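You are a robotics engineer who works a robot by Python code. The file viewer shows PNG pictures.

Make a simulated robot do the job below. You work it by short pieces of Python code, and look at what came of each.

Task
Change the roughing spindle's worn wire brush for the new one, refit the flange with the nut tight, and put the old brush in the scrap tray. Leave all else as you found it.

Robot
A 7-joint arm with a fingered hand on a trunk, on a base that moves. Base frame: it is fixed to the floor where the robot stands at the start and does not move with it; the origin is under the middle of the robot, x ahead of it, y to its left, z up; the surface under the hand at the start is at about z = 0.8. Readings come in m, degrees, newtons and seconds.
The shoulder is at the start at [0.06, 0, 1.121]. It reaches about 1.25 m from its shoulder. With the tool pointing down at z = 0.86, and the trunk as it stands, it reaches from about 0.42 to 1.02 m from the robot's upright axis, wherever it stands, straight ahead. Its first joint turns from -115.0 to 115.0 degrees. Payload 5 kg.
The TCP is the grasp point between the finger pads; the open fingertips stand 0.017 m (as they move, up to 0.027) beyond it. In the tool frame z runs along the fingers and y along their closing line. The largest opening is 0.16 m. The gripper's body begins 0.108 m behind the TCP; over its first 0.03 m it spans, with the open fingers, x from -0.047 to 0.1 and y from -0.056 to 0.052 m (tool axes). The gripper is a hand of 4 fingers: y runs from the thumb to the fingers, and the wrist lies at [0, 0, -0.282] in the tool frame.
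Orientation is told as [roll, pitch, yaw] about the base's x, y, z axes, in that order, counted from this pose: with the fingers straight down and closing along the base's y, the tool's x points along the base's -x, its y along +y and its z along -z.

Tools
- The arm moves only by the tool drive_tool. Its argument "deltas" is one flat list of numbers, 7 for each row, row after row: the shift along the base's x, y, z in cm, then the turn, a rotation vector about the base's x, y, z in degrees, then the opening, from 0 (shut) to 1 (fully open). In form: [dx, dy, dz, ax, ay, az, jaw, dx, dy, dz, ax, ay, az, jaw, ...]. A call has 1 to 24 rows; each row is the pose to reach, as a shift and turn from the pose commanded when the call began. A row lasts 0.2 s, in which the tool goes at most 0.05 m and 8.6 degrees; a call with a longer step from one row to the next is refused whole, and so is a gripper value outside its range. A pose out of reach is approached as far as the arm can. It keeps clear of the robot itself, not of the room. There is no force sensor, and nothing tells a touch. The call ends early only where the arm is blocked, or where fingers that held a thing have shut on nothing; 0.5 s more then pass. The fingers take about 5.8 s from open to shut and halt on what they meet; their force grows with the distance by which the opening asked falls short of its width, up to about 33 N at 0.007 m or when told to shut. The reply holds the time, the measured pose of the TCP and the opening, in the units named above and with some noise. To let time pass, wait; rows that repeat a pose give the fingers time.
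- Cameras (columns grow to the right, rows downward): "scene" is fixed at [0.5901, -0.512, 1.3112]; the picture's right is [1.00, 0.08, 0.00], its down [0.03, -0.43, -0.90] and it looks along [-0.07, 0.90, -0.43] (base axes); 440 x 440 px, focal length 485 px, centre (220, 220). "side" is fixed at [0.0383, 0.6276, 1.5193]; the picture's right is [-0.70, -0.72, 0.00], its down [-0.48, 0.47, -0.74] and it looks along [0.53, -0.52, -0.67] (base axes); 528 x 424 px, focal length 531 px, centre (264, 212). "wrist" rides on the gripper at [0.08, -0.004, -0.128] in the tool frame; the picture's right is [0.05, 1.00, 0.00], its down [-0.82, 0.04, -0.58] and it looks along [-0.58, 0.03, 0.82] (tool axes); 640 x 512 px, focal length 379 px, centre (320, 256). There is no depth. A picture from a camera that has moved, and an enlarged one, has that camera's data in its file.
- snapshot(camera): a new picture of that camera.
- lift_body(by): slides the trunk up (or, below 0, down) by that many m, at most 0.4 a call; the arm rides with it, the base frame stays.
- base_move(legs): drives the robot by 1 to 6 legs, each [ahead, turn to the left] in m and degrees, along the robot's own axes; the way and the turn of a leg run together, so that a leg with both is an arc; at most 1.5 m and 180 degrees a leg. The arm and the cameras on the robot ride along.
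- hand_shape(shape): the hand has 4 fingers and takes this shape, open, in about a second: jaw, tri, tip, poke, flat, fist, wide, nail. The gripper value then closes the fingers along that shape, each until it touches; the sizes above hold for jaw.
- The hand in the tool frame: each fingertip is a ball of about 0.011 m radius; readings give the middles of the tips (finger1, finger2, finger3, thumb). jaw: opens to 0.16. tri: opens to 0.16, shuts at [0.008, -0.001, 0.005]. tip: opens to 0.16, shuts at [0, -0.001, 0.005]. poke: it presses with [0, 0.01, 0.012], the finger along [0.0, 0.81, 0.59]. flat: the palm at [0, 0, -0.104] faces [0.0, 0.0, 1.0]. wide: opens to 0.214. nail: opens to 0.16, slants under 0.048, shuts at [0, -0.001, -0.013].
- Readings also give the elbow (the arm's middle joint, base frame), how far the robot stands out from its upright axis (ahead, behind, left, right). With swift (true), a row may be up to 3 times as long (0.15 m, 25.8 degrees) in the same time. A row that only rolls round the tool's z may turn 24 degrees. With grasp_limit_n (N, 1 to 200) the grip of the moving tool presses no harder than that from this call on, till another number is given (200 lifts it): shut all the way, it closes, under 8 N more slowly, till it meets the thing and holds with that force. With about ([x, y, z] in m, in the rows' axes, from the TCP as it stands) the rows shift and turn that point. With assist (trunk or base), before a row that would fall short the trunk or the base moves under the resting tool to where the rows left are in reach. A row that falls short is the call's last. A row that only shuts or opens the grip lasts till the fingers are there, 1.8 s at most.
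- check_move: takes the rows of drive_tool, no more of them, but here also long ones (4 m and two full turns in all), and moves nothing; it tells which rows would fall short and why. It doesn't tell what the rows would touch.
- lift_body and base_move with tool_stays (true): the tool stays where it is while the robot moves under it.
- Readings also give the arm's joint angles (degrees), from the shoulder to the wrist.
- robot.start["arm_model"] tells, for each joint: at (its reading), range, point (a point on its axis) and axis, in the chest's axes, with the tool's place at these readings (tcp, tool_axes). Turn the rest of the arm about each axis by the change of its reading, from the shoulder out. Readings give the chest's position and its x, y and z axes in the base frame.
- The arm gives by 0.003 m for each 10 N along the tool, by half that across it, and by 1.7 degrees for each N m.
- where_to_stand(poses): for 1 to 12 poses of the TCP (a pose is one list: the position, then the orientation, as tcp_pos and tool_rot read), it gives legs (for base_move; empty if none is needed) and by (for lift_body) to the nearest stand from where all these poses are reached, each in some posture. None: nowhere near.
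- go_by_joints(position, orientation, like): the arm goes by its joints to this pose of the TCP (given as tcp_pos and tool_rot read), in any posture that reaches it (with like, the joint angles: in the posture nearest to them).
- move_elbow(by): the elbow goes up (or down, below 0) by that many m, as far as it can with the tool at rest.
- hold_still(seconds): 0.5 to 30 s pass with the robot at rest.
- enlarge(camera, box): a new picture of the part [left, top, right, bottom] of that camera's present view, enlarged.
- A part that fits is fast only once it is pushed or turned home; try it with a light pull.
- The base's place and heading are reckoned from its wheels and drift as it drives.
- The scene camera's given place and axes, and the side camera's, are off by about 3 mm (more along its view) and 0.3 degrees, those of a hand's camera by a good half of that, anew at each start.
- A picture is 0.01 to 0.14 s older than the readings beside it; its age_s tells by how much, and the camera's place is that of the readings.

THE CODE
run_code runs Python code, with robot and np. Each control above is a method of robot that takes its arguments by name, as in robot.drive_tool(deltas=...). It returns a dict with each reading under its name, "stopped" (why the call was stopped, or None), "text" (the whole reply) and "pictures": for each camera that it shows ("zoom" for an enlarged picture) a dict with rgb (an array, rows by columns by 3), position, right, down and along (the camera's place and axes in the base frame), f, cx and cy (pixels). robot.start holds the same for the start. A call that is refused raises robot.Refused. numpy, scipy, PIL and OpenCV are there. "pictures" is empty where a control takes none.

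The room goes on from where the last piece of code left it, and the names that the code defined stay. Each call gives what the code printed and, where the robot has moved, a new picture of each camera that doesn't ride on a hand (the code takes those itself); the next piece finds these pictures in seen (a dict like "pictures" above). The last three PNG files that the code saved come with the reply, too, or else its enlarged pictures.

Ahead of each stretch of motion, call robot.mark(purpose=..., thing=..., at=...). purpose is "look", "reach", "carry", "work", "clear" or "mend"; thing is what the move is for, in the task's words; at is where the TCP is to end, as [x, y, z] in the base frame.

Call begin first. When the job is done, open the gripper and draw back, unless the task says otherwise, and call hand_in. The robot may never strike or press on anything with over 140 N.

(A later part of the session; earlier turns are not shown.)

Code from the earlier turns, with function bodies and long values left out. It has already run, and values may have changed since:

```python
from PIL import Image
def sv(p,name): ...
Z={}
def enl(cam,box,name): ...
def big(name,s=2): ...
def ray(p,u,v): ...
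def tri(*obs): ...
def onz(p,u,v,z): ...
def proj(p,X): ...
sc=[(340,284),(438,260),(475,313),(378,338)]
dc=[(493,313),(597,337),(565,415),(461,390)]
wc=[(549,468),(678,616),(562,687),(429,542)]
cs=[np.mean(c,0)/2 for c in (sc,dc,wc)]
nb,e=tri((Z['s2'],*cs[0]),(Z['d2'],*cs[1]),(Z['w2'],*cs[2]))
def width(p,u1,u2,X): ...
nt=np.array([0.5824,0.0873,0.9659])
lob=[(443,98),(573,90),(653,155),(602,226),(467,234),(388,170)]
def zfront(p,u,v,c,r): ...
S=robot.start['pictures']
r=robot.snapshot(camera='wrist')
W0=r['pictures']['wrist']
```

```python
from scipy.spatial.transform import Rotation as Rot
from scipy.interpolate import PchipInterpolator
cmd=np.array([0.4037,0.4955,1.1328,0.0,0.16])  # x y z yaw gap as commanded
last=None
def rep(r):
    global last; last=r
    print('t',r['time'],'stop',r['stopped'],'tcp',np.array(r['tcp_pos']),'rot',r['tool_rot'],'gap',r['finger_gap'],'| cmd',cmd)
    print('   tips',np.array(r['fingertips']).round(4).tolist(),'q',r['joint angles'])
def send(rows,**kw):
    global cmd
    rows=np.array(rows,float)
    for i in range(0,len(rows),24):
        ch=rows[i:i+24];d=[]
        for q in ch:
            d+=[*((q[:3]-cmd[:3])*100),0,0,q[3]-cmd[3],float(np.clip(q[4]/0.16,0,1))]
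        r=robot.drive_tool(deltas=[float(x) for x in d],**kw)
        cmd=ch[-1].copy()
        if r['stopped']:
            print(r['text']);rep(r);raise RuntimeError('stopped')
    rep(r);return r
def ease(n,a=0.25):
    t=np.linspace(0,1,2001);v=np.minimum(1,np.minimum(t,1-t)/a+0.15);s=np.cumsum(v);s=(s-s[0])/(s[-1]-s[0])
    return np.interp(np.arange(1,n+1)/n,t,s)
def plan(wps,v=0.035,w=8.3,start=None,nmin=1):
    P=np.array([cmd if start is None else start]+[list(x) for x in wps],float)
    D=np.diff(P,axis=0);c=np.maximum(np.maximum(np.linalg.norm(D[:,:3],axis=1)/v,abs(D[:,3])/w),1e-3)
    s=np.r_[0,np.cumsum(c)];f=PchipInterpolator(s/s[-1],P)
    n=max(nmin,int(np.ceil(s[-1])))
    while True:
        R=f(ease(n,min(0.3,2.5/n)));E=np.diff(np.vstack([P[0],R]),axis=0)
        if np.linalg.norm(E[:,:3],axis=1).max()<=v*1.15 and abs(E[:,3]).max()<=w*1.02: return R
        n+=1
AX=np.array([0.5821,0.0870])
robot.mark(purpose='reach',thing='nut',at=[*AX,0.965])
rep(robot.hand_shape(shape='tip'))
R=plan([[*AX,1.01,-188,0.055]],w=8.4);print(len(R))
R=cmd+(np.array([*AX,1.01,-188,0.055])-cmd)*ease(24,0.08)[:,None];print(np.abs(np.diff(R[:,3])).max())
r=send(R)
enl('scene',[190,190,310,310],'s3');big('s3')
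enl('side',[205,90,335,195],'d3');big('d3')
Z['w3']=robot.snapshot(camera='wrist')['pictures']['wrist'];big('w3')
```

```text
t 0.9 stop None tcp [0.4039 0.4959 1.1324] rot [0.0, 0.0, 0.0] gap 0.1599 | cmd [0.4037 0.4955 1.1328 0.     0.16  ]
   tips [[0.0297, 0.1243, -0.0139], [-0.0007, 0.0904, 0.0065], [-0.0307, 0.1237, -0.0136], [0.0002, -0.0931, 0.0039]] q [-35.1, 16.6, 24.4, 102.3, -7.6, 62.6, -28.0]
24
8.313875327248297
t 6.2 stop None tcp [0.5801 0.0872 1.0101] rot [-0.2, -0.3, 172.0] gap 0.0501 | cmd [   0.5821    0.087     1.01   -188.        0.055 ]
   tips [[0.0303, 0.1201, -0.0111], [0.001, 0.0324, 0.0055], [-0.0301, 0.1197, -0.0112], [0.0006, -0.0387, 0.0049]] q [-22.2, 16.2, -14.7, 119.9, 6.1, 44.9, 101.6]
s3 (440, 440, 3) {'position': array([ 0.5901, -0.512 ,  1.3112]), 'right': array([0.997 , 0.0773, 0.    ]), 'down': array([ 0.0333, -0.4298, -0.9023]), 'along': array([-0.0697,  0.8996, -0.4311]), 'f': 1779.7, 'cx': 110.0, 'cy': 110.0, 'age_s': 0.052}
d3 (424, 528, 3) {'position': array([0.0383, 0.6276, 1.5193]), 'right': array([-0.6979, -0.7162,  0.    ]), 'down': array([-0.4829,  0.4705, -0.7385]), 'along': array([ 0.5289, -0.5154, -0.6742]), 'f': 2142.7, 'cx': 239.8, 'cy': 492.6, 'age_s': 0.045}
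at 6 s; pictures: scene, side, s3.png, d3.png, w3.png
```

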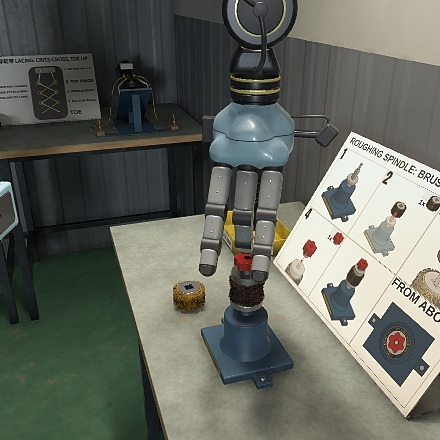

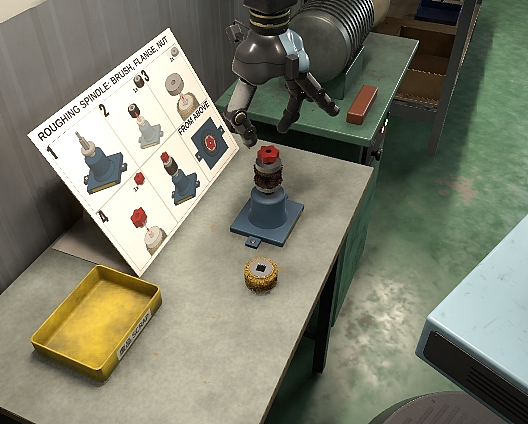

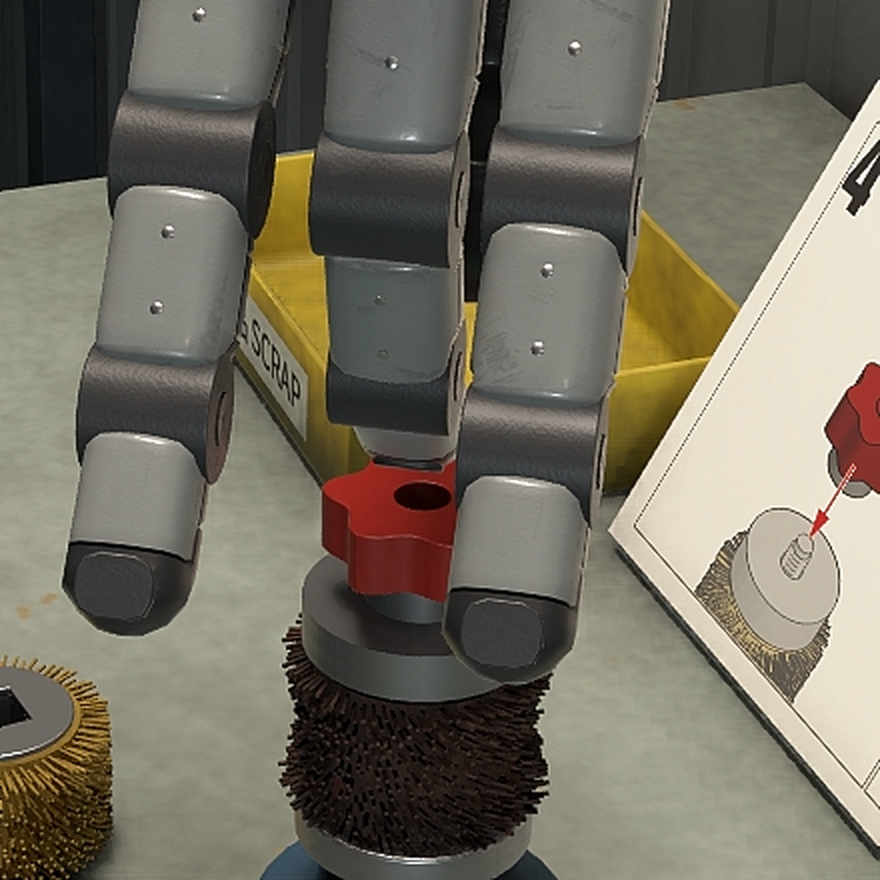

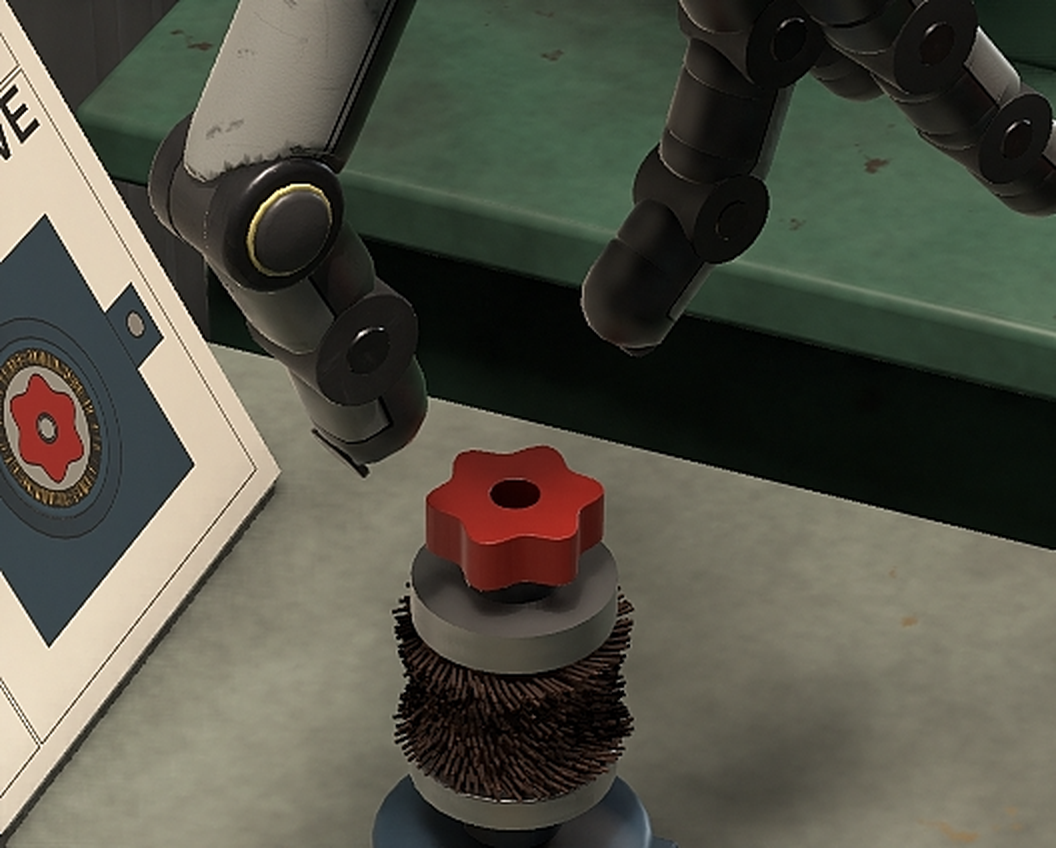

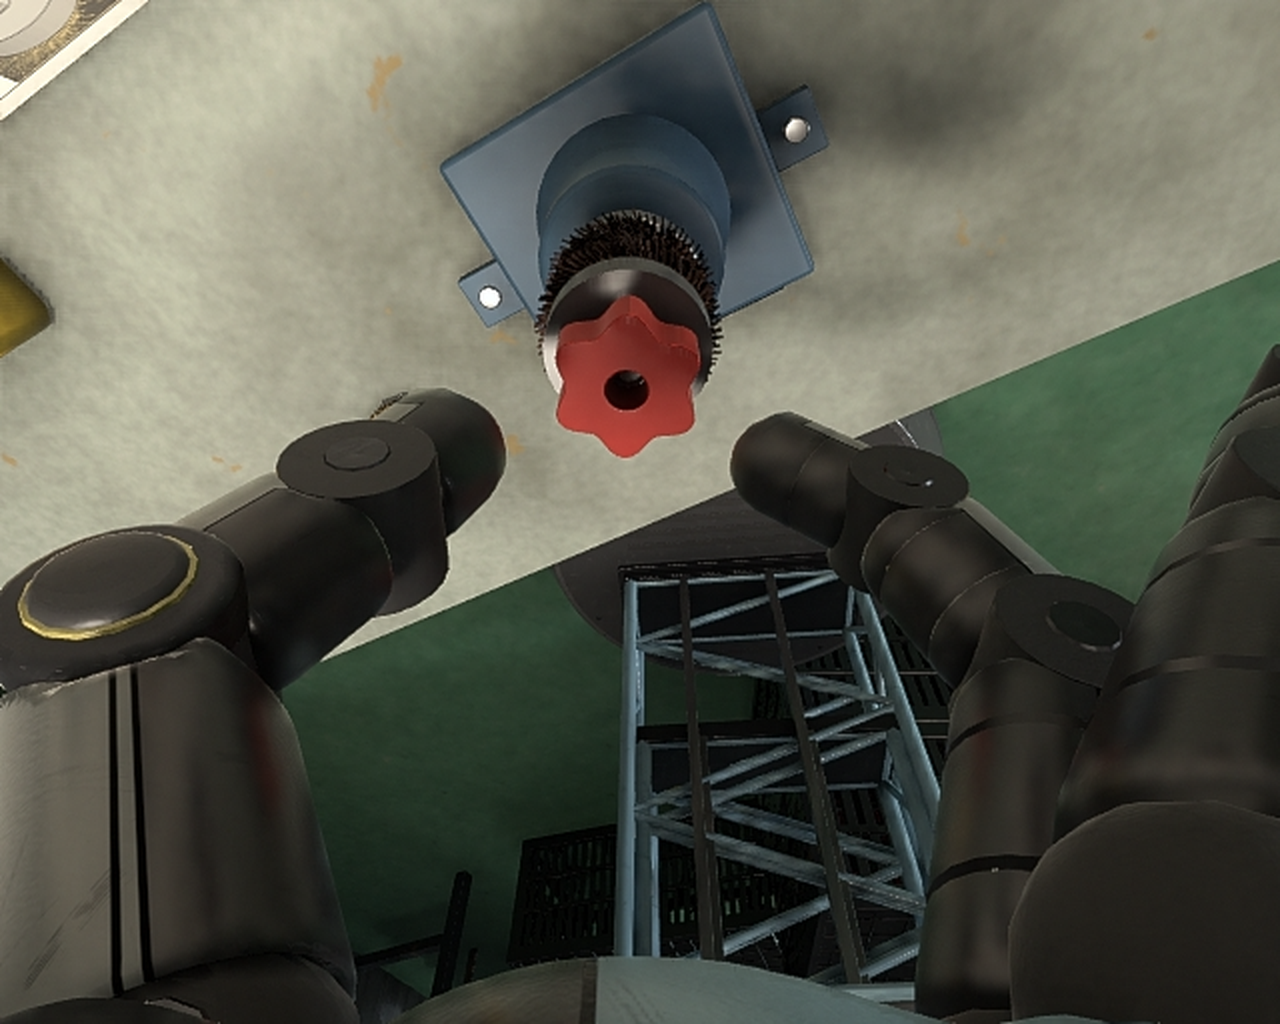

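```python
from PIL import ImageDraw
def toolR(rot): return Rot.from_euler('xyz',rot,degrees=True).as_matrix()@np.diag([-1,1,-1.])
def tipsW(r): return np.array(r['tcp_pos'])+np.array(r['fingertips'])@toolR(r['tool_rot']).T
print(last['text'])
print({k:v for k,v in Z['w3'].items() if k!='rgb'})
print(onz(Z['w3'],626.5/2,389.5/2,0.966), tri((Z['w3'],626.5/2,389.5/2),(Z['s1'],453.5/2,152/2),(Z['d1'],520.5/2,161/2)))
for i in range(3):
    p=robot.snapshot(camera='wrist')['pictures']['wrist'];print(p['position'],p['along'])
enl('wrist',[180,110,440,318],'w4')
def overlay(name,balls=(),curves=(),s=2,out=None):
    p=Z[name];im=Image.fromarray(p['rgb']);im=im.resize((im.width*s,im.height*s),Image.LANCZOS);d=ImageDraw.Draw(im)
    for X,rad in balls:
        c=proj(p,X)*s;rr=rad*p['f']*s/((X-p['position'])@p['along']);d.ellipse([c[0]-rr,c[1]-rr,c[0]+rr,c[1]+rr],outline=(0,255,0))
    for C in curves:
        d.line([tuple(x) for x in proj(p,C)*s],fill=(0,255,255))
    im.save((out or name)+'.png')
def circ(c,z,r,n=73):
    a=np.linspace(0,2*np.pi,n);return np.c_[c[0]+r*np.cos(a),c[1]+r*np.sin(a),np.full(n,z)]
T=tipsW(last);print(T)
for n in ('w4','d3','s3'): overlay(n,[(T[0],.011),(T[1],.011),(T[2],.011),(T[3],.013)],[circ(AX,.966,.0056),circ(AX,.944,.023)])
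```

```text
time: 6.2
tcp_pos: [0.5801, 0.0872, 1.0101]
tool_rot: [-0.2, -0.3, 172.0]
finger_gap: 0.0501
shape: tip
fingertips: [[0.0303, 0.1201, -0.0111], [0.001, 0.0324, 0.0055], [-0.0301, 0.1197, -0.0112], [0.0006, -0.0387, 0.0049]]
joint angles: [-22.2, 16.2, -14.7, 119.9, 6.1, 44.9, 101.6]
elbow: [0.2321, 0.0592, 1.588]
joints allow a turn about the tool's z of: [120.0, -340.0]
trunk travel left (down, up): [-0.476, 0.514]
robot x, y, heading: [-0.0025, -0.0016, -0.0]
stands out: [0.69, 0.31, 0.35, 0.35]
chest position: [-0.0004, 0.0006, 1.1213]
chest axes: [[1.0, 0.0, 0.0], [0.0, 1.0, 0.0], [0.0, 0.0, 1.0]]
{'position': array([0.6636, 0.0791, 1.1388]), 'right': array([-0.0867, -0.9962, -0.0033]), 'down': array([-0.8104,  0.0686,  0.5817]), 'along': array([-0.5794,  0.0532, -0.8133]), 'f': 379.3, 'cx': 320.0, 'cy': 256.0, 'age_s': 0.05}
[0.5785 0.0905 0.966 ] (array([0.5809, 0.0891, 0.9668]), [0.0022, 0.0024, 0.0008])
[0.6636 0.0791 1.1388] [-0.5794  0.0532 -0.8133]
[0.6636 0.0791 1.1388] [-0.5794  0.0532 -0.8133]
[0.6636 0.0791 1.1388] [-0.5794  0.0532 -0.8133]
w4 (512, 640, 3) {'position': array([0.6636, 0.0791, 1.1388]), 'right': array([-0.0867, -0.9962, -0.0033]), 'down': array([-0.8104,  0.0686,  0.5817]), 'along': array([-0.5794,  0.0532, -0.8133]), 'f': 933.8, 'cx': 344.6, 'cy': 359.4, 'age_s': 0.05}
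[[ 0.5934 -0.036   1.0206]
 [ 0.5766  0.055   1.0045]
 [ 0.5337 -0.0272  1.021 ]
 [ 0.5861  0.1255  1.0053]]
at 6 s; pictures: w4.png, d3.png, s3.png
```

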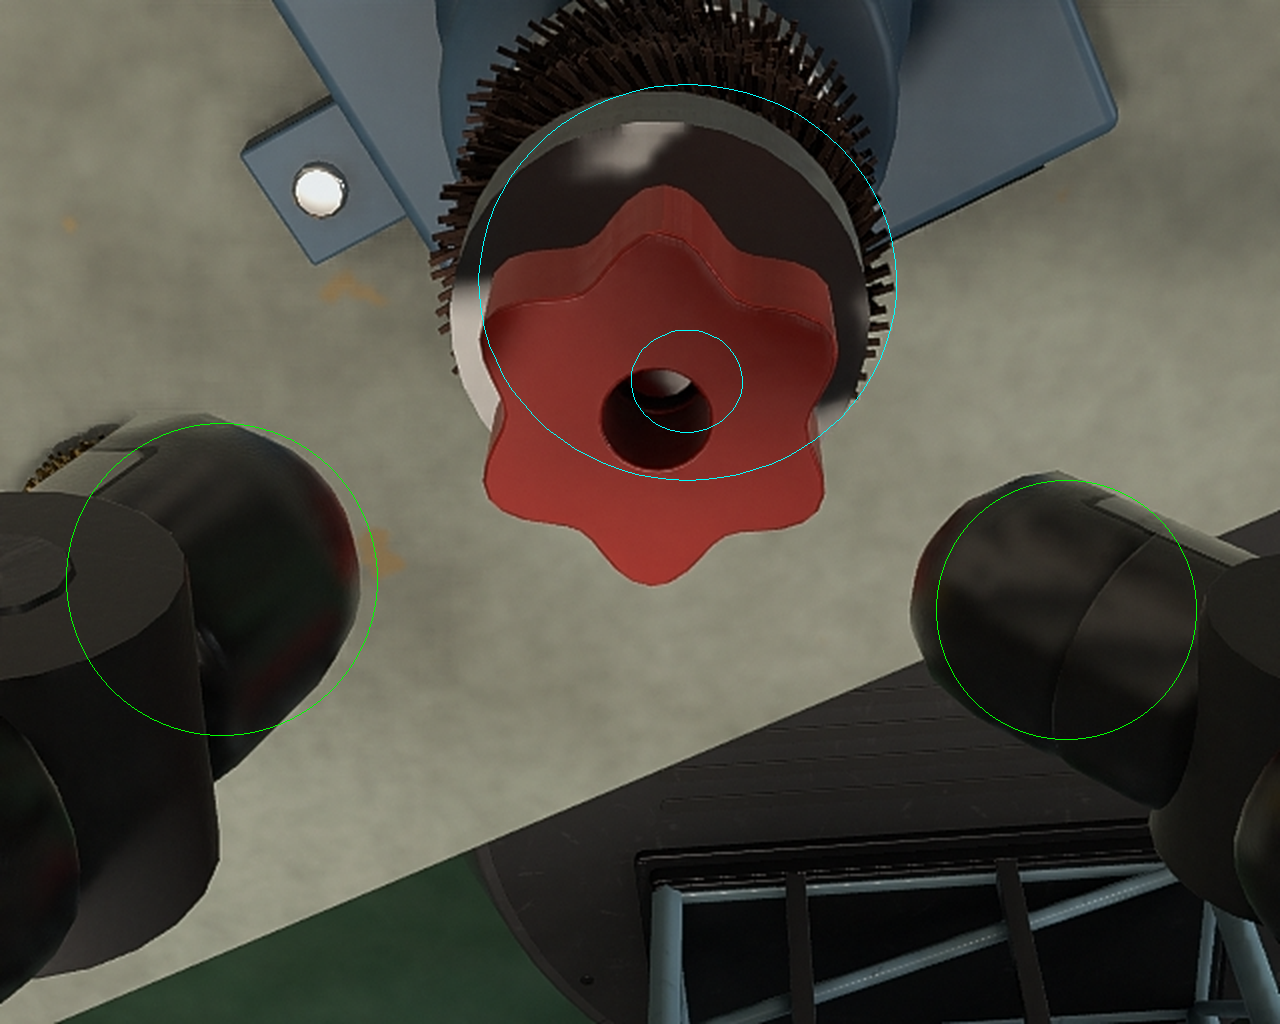

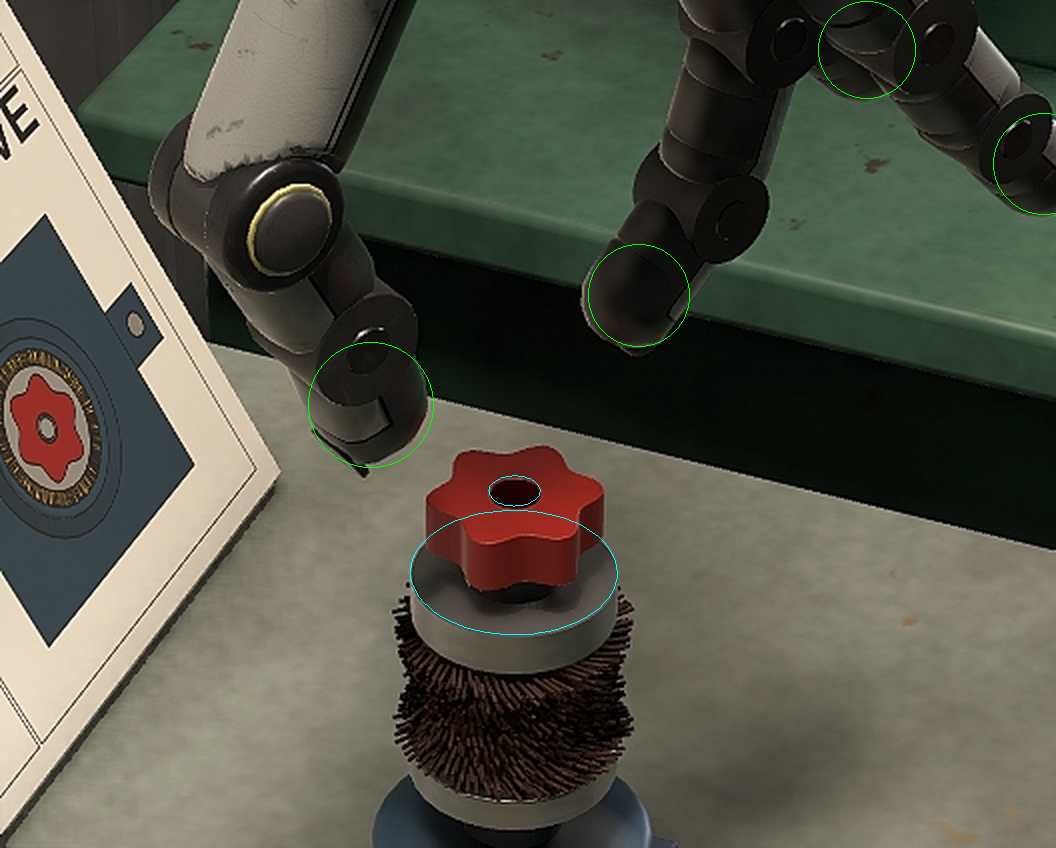

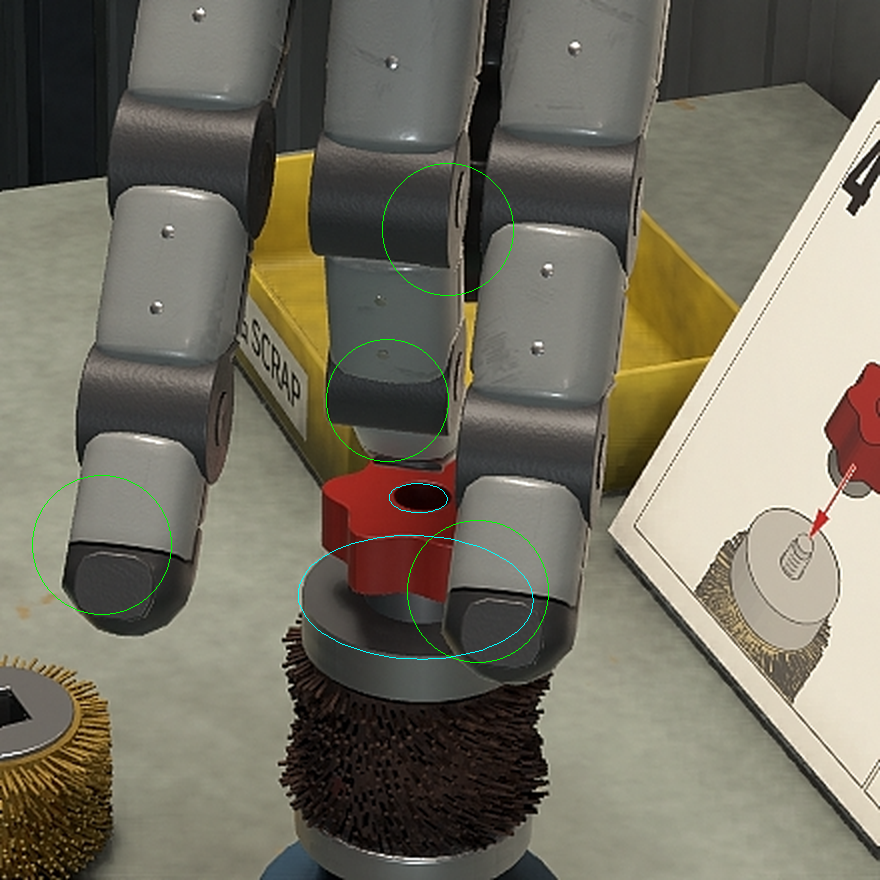

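```python
from scipy.optimize import least_squares
CAL={k:np.zeros(6) for k in 'sdw'}
def corr(p,c):
    A=np.array([p['right'],p['down'],p['along']],float).T
    U,_,Vt=np.linalg.svd(A);A=U@Vt
    B=A@Rot.from_rotvec(c[3:]).as_matrix()
    q=dict(p);q['position']=np.array(p['position'])+A@c[:3];q['right'],q['down'],q['along']=B.T;return q
def C(n): return corr(Z[n],CAL[n[0]])
OBS=[('nut','s1',453.5,152),('nut','d1',520.5,161),('nut','w4',656.5,419.5),
('nb','s2',*(cs[0]*2)),('nb','d2',*(cs[1]*2)),('nb','w2',*(cs[2]*2)),
('bolt','d2',431,34),('bolt','w4',319,191),
('f2a','w4',1043,600),('tha','w4',200,571),('f2a','d3',632,298),('f3a','s3',129,567),('f1a','s3',510,613)]
KN={'f1a':T[0],'f2a':T[1],'f3a':T[2],'tha':T[3]}
def BA():
    names=sorted({o[0] for o in OBS})
    X0=[KN[n] if n in KN else tri(*[(Z[o[1]],o[2]/2,o[3]/2) for o in OBS if o[0]==n])[0] for n in names]
    def res(x):
        c=dict(zip('sdw',x[:18].reshape(3,6)));X=dict(zip(names,x[18:].reshape(-1,3)));e=[]
        for k,s in (('s',1),('d',1),('w',.6)): e+=list(c[k]/(s*np.array([.0025,.0025,.004,.004,.004,.004])))
        for n,im,u,v in OBS:
            p=corr(Z[im],c[im[0]]);w=(X[n]-p['position'])@p['along']
            e+=list((proj(p,X[n])-[u/2,v/2])*w/p['f']/(0.0003 if im[0]!='w' else 0.0002+w*.0012))
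        for n in KN:
            if n in X: e+=list((X[n]-KN[n])/0.0005)
        return np.array(e)
    s=least_squares(res,np.r_[np.zeros(18),np.ravel(X0)],x_scale=0.001)
    for k,c in zip('sdw',s.x[:18].reshape(3,6)): CAL[k]=c;print(k,c[:3],np.degrees(c[3:]))
    print('cost',s.cost);return dict(zip(names,s.x[18:].reshape(-1,3)))
PX=BA();print(PX)
print('stain',tri((C('s2'),336/2,692/2),(C('d2'),778/2,379/2)))
```

```text
s [-0.0045 -0.002   0.0035] [0.0928 0.0404 0.0289]
d [ 0.0002 -0.     -0.0017] [0.0186 0.027  0.1418]
w [ 0.0017  0.001  -0.0011] [ 0.0779 -0.0848  0.0679]
cost 6.3952108977609035
{'bolt': array([0.5517, 0.1555, 0.8111]), 'f1a': array([ 0.5938, -0.0361,  1.0205]), 'f2a': array([0.5767, 0.0552, 1.0045]), 'f3a': array([ 0.5339, -0.0273,  1.0208]), 'nb': array([0.4752, 0.2082, 0.837 ]), 'nut': array([0.5786, 0.089 , 0.9689]), 'tha': array([0.5862, 0.1258, 1.0054])}
stain (array([0.4701, 0.1616, 0.8011]), [0.0001, 0.0001])
at 6 s; pictures: none, as the robot has not moved
```

```python
AX=np.array([0.5786,0.0890])
cmd[:2]+=[-0.0015,0.0001]
robot.mark(purpose='reach',thing='nut',at=[*AX,0.967])
r=send(plan([[*AX,0.967,-248,0.05]]))
def look(tag,z=0.955,c=None,wbox=(180,110,440,318),zoom=5):
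    c=AX if c is None else c;X=np.r_[c[:2],z]
    for k,cam,(w,h) in (('s','scene',(440,440)),('d','side',(528,424))):
        u,v=proj(corr(S[cam],CAL[k]),X);b=[u-w/2/zoom,v-h/2/zoom,u+w/2/zoom,v+h/2/zoom]
        Z[k+tag]=robot.enlarge(camera=cam,box=[int(round(x)) for x in b])['pictures']['zoom'];big(k+tag)
    Z['w'+tag]=robot.enlarge(camera='wrist',box=list(wbox))['pictures']['zoom'];big('w'+tag)
look('5');T=tipsW(last)
for n in ('s5','d5','w5'):
    Z['tmp']=C(n);overlay('tmp',[(T[1],.011),(T[3],.013)],[circ(AX,.9685,.0056)],out=n)
```

```text
t 8.6 stop None tcp [0.5807 0.0889 0.9661] rot [0.0, -0.1, 112.0] gap 0.049 | cmd [   0.5786    0.089     0.967  -248.        0.05  ]
   tips [[0.0301, 0.1239, -0.0142], [-0.0003, 0.0339, 0.0053], [-0.03, 0.123, -0.0142], [0.0, -0.0366, 0.005]] q [-32.0, 20.8, -26.2, 122.0, 14.2, 40.1, 154.4]
at 9 s; pictures: scene, side, s5.png, d5.png, w5.png
```

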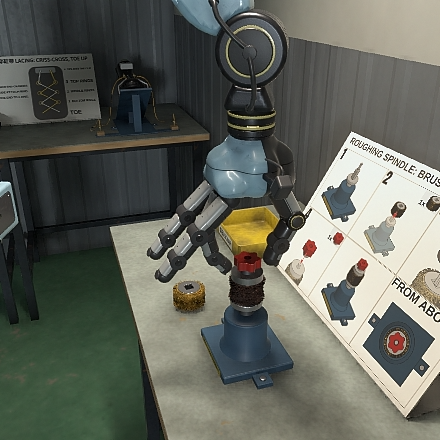

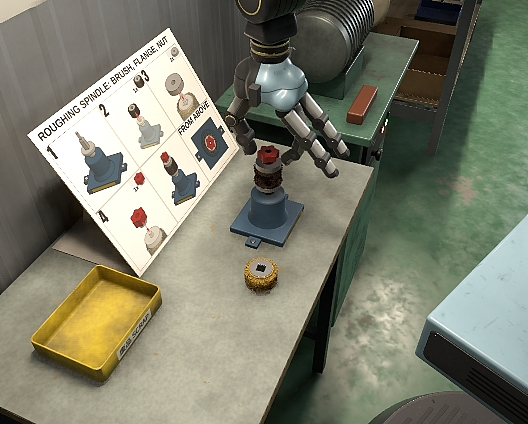

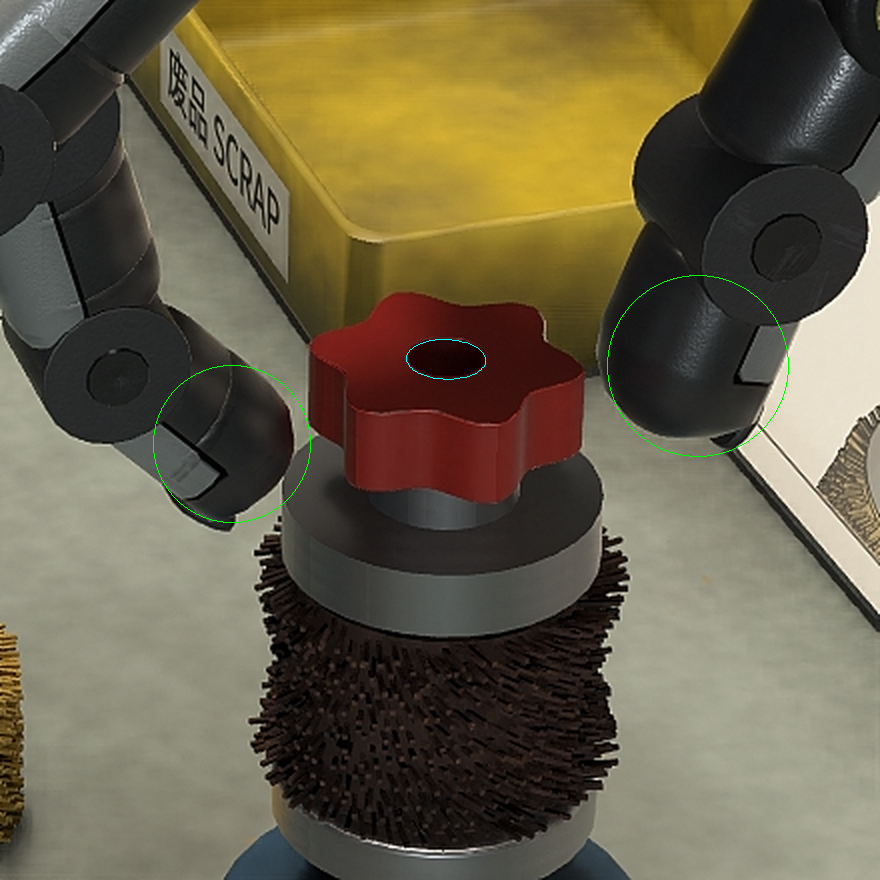

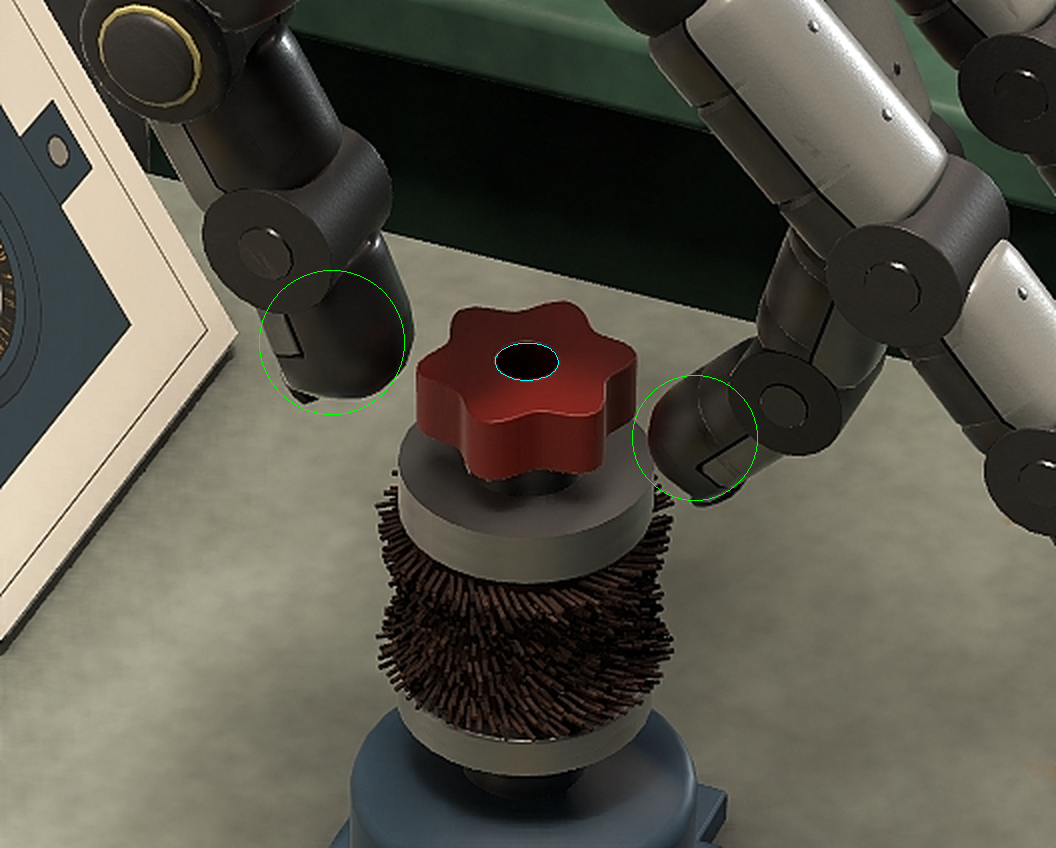

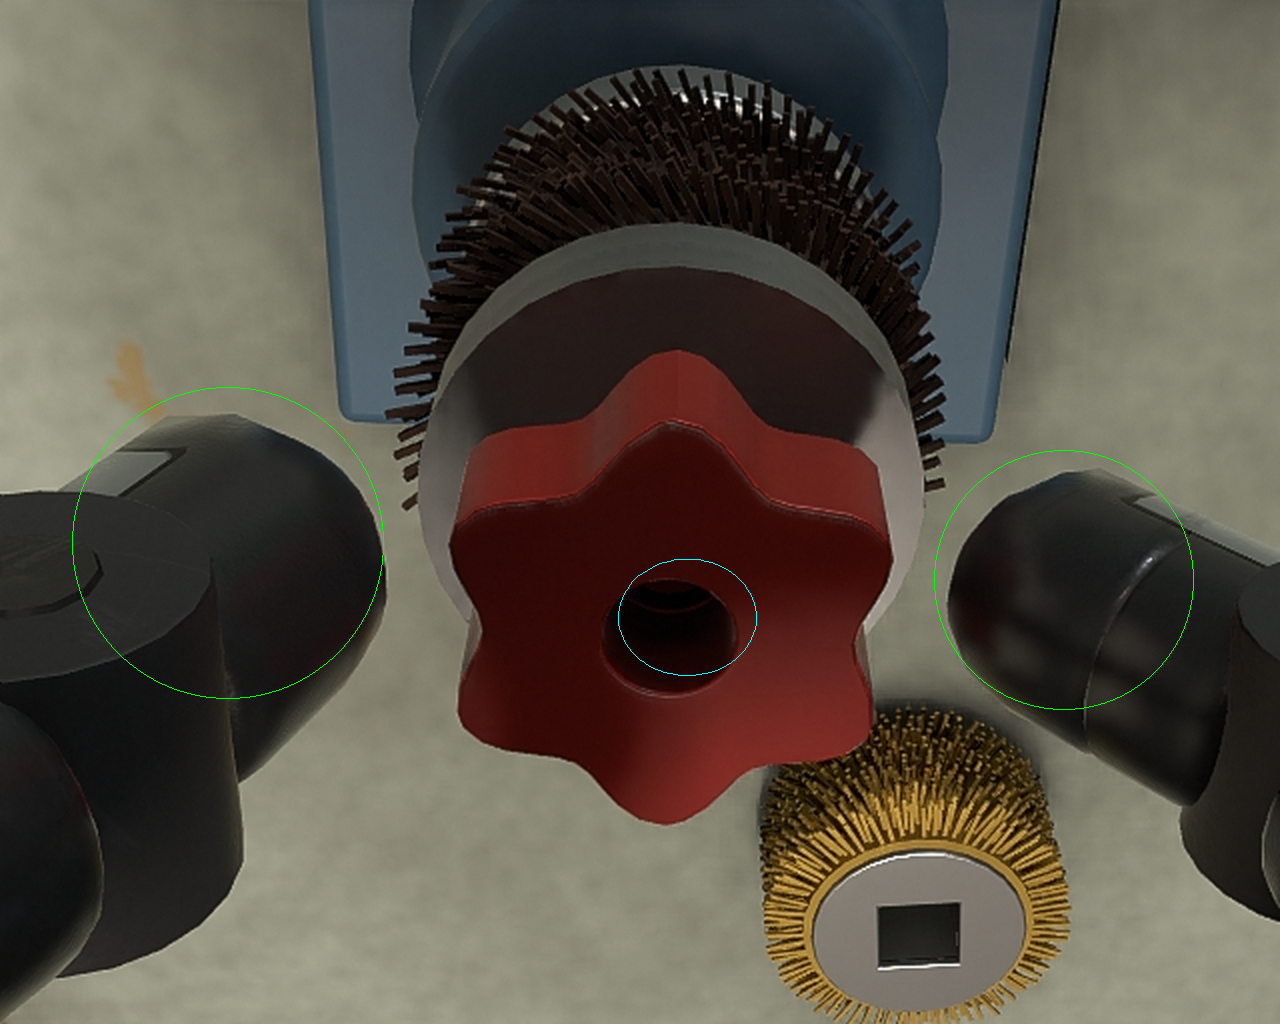

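```python
def axes(p):
    A=np.array([p['right'],p['down'],p['along']],float).T;U,_,Vt=np.linalg.svd(A);return U@Vt
R0=toolR([0,0,0]);RC=R0.T@axes(W0);PC=R0.T@(W0['position']-np.array(robot.start['tcp_pos']));print(PC)
def tool(p):
    R=axes(p)@RC.T;return p['position']-R@PC,R
def ptool(p):
    t,R=tool(p);print('tool',t,Rot.from_matrix(R@np.diag([-1,1,-1.])).as_euler('xyz',degrees=True),'cmd',cmd)
ptool(Z['w4']);ptool(Z['w5']);ptool(robot.snapshot(camera='wrist')['pictures']['wrist'])
t,R_=tool(Z['w4']);Ta=t+np.array([[0.03,0.1201,-0.0111],[0,0.0324,0.0055],[-0.03,0.1197,-0.0112],[0,-0.0387,0.0049]])@R_.T
t,R_=tool(Z['w5']);Tb=t+np.array(last['fingertips'])@R_.T
KN={'f1a':Ta[0],'f2a':Ta[1],'f3a':Ta[2],'tha':Ta[3],'f2b':Tb[1],'thb':Tb[3]}
OBS+=[('nut','w5',670,638),('nb','w5',919,936),('f2b','s5',216,437),('thb','s5',689,350),('f2b','d5',711,433),('thb','d5',341,330),('f2b','w5',1080,600),('thb','w5',226,571)]
PX=BA();print(PX)
print('stain',tri((C('s2'),336/2,692/2),(C('d2'),778/2,379/2)))
for n in ('s5','d5','w5'):
    Z['tmp']=C(n);overlay('tmp',[(Tb[1],.011),(Tb[3],.013)],[circ(PX['nut'],PX['nut'][2],.0056)],out=n)
```

```text
[ 0.0801 -0.005  -0.1276]
tool [0.5829 0.0856 1.0116] [ -0.1105  -0.3066 172.0521] cmd [   0.5786    0.089     0.967  -248.        0.05  ]
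tool [0.5793 0.0885 0.9681] [  0.1102  -0.0862 111.9816] cmd [   0.5786    0.089     0.967  -248.        0.05  ]
tool [0.5793 0.0885 0.9681] [  0.1102  -0.0862 111.9816] cmd [   0.5786    0.089     0.967  -248.        0.05  ]
s [ 0.0001 -0.0029  0.0043] [ 0.032  -0.2395  0.0712]
d [-0.0003 -0.0003 -0.0037] [ 0.0296  0.0239 -0.0508]
w [ 0.0021 -0.0003 -0.0015] [-0.0138 -0.0757 -0.0376]
cost 22.683350801592248
{'bolt': array([0.5524, 0.1554, 0.8109]), 'f1a': array([ 0.5958, -0.0377,  1.0221]), 'f2a': array([0.5784, 0.0547, 1.0051]), 'f2b': array([0.548 , 0.0753, 0.9629]), 'f3a': array([ 0.5363, -0.0291,  1.0225]), 'nb': array([0.4756, 0.2082, 0.8371]), 'nut': array([0.5798, 0.089 , 0.9693]), 'tha': array([0.5883, 0.1245, 1.007 ]), 'thb': array([0.6141, 0.1021, 0.9641])}
stain (array([0.4705, 0.1615, 0.8013]), [0.0002, 0.0002])
at 9 s; pictures: s5.png, d5.png, w5.png
```

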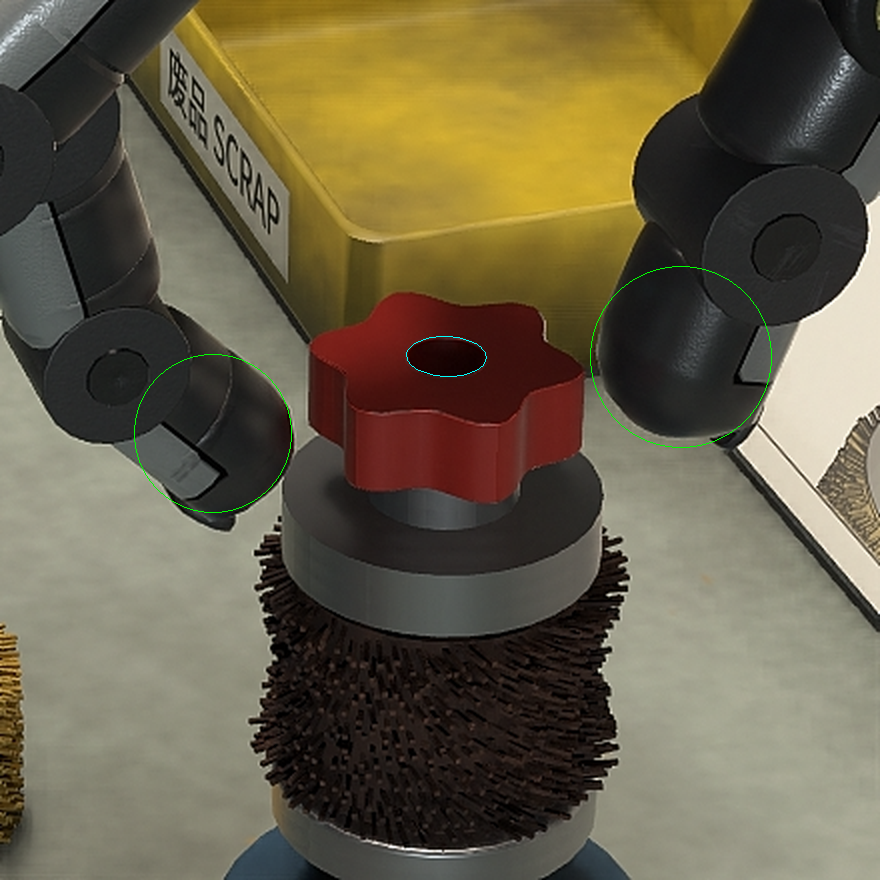

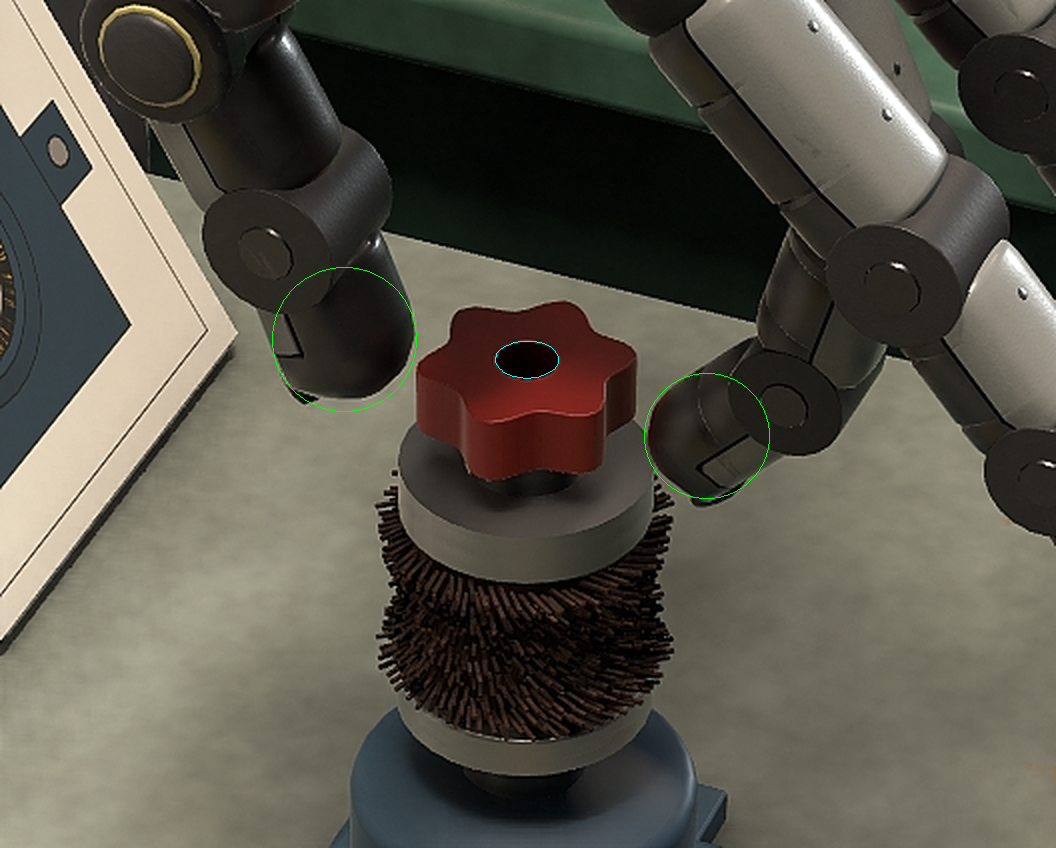

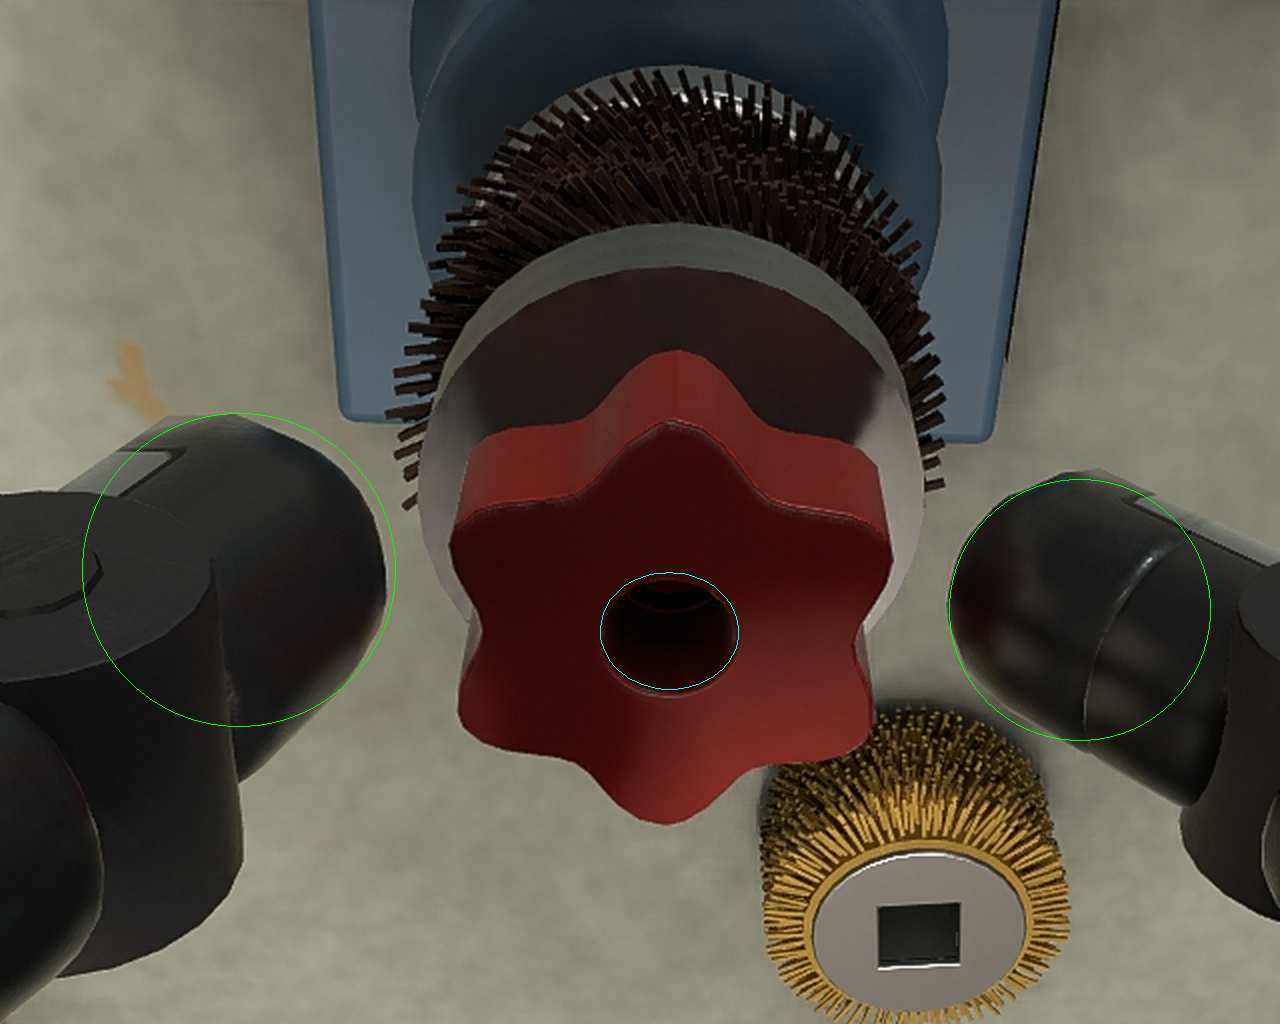

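```python
def to(**k):
    q=cmd.copy()
    for i,n in enumerate(('x','y','z','yaw','g')):
        if n in k: q[i]=k[n]
        if 'd'+n in k: q[i]+=k['d'+n]
    return q
robot.mark(purpose='work',thing='nut',at=[*AX,0.967])
r=send([to(g=0.02)])
look('6')
r=send(plan([to(dyaw=120)],w=15))
look('7')
```

```text
t 10.4 stop None tcp [0.5804 0.0879 0.9653] rot [0.1, 0.0, 112.1] gap 0.0285 | cmd [   0.5786    0.089     0.967  -248.        0.02  ]
   tips [[0.0299, 0.0996, 0.0029], [-0.0001, 0.022, 0.0064], [-0.0301, 0.0999, 0.0031], [0.0, -0.0256, 0.0024]] q [-32.0, 20.9, -26.1, 121.9, 14.2, 40.1, 154.3]
t 12.8 stop None tcp [0.581  0.0908 0.9645] rot [0.2, -0.3, -128.0] gap 0.028 | cmd [   0.5786    0.089     0.967  -128.        0.02  ]
   tips [[0.0295, 0.0991, 0.0026], [-0.0001, 0.022, 0.0064], [-0.03, 0.0988, 0.0027], [-0.0007, -0.026, 0.0038]] q [-10.7, 19.1, -0.9, 121.8, 0.2, 39.2, 47.8]
at 13 s; pictures: scene, side, s7.png, d7.png, w7.png
```

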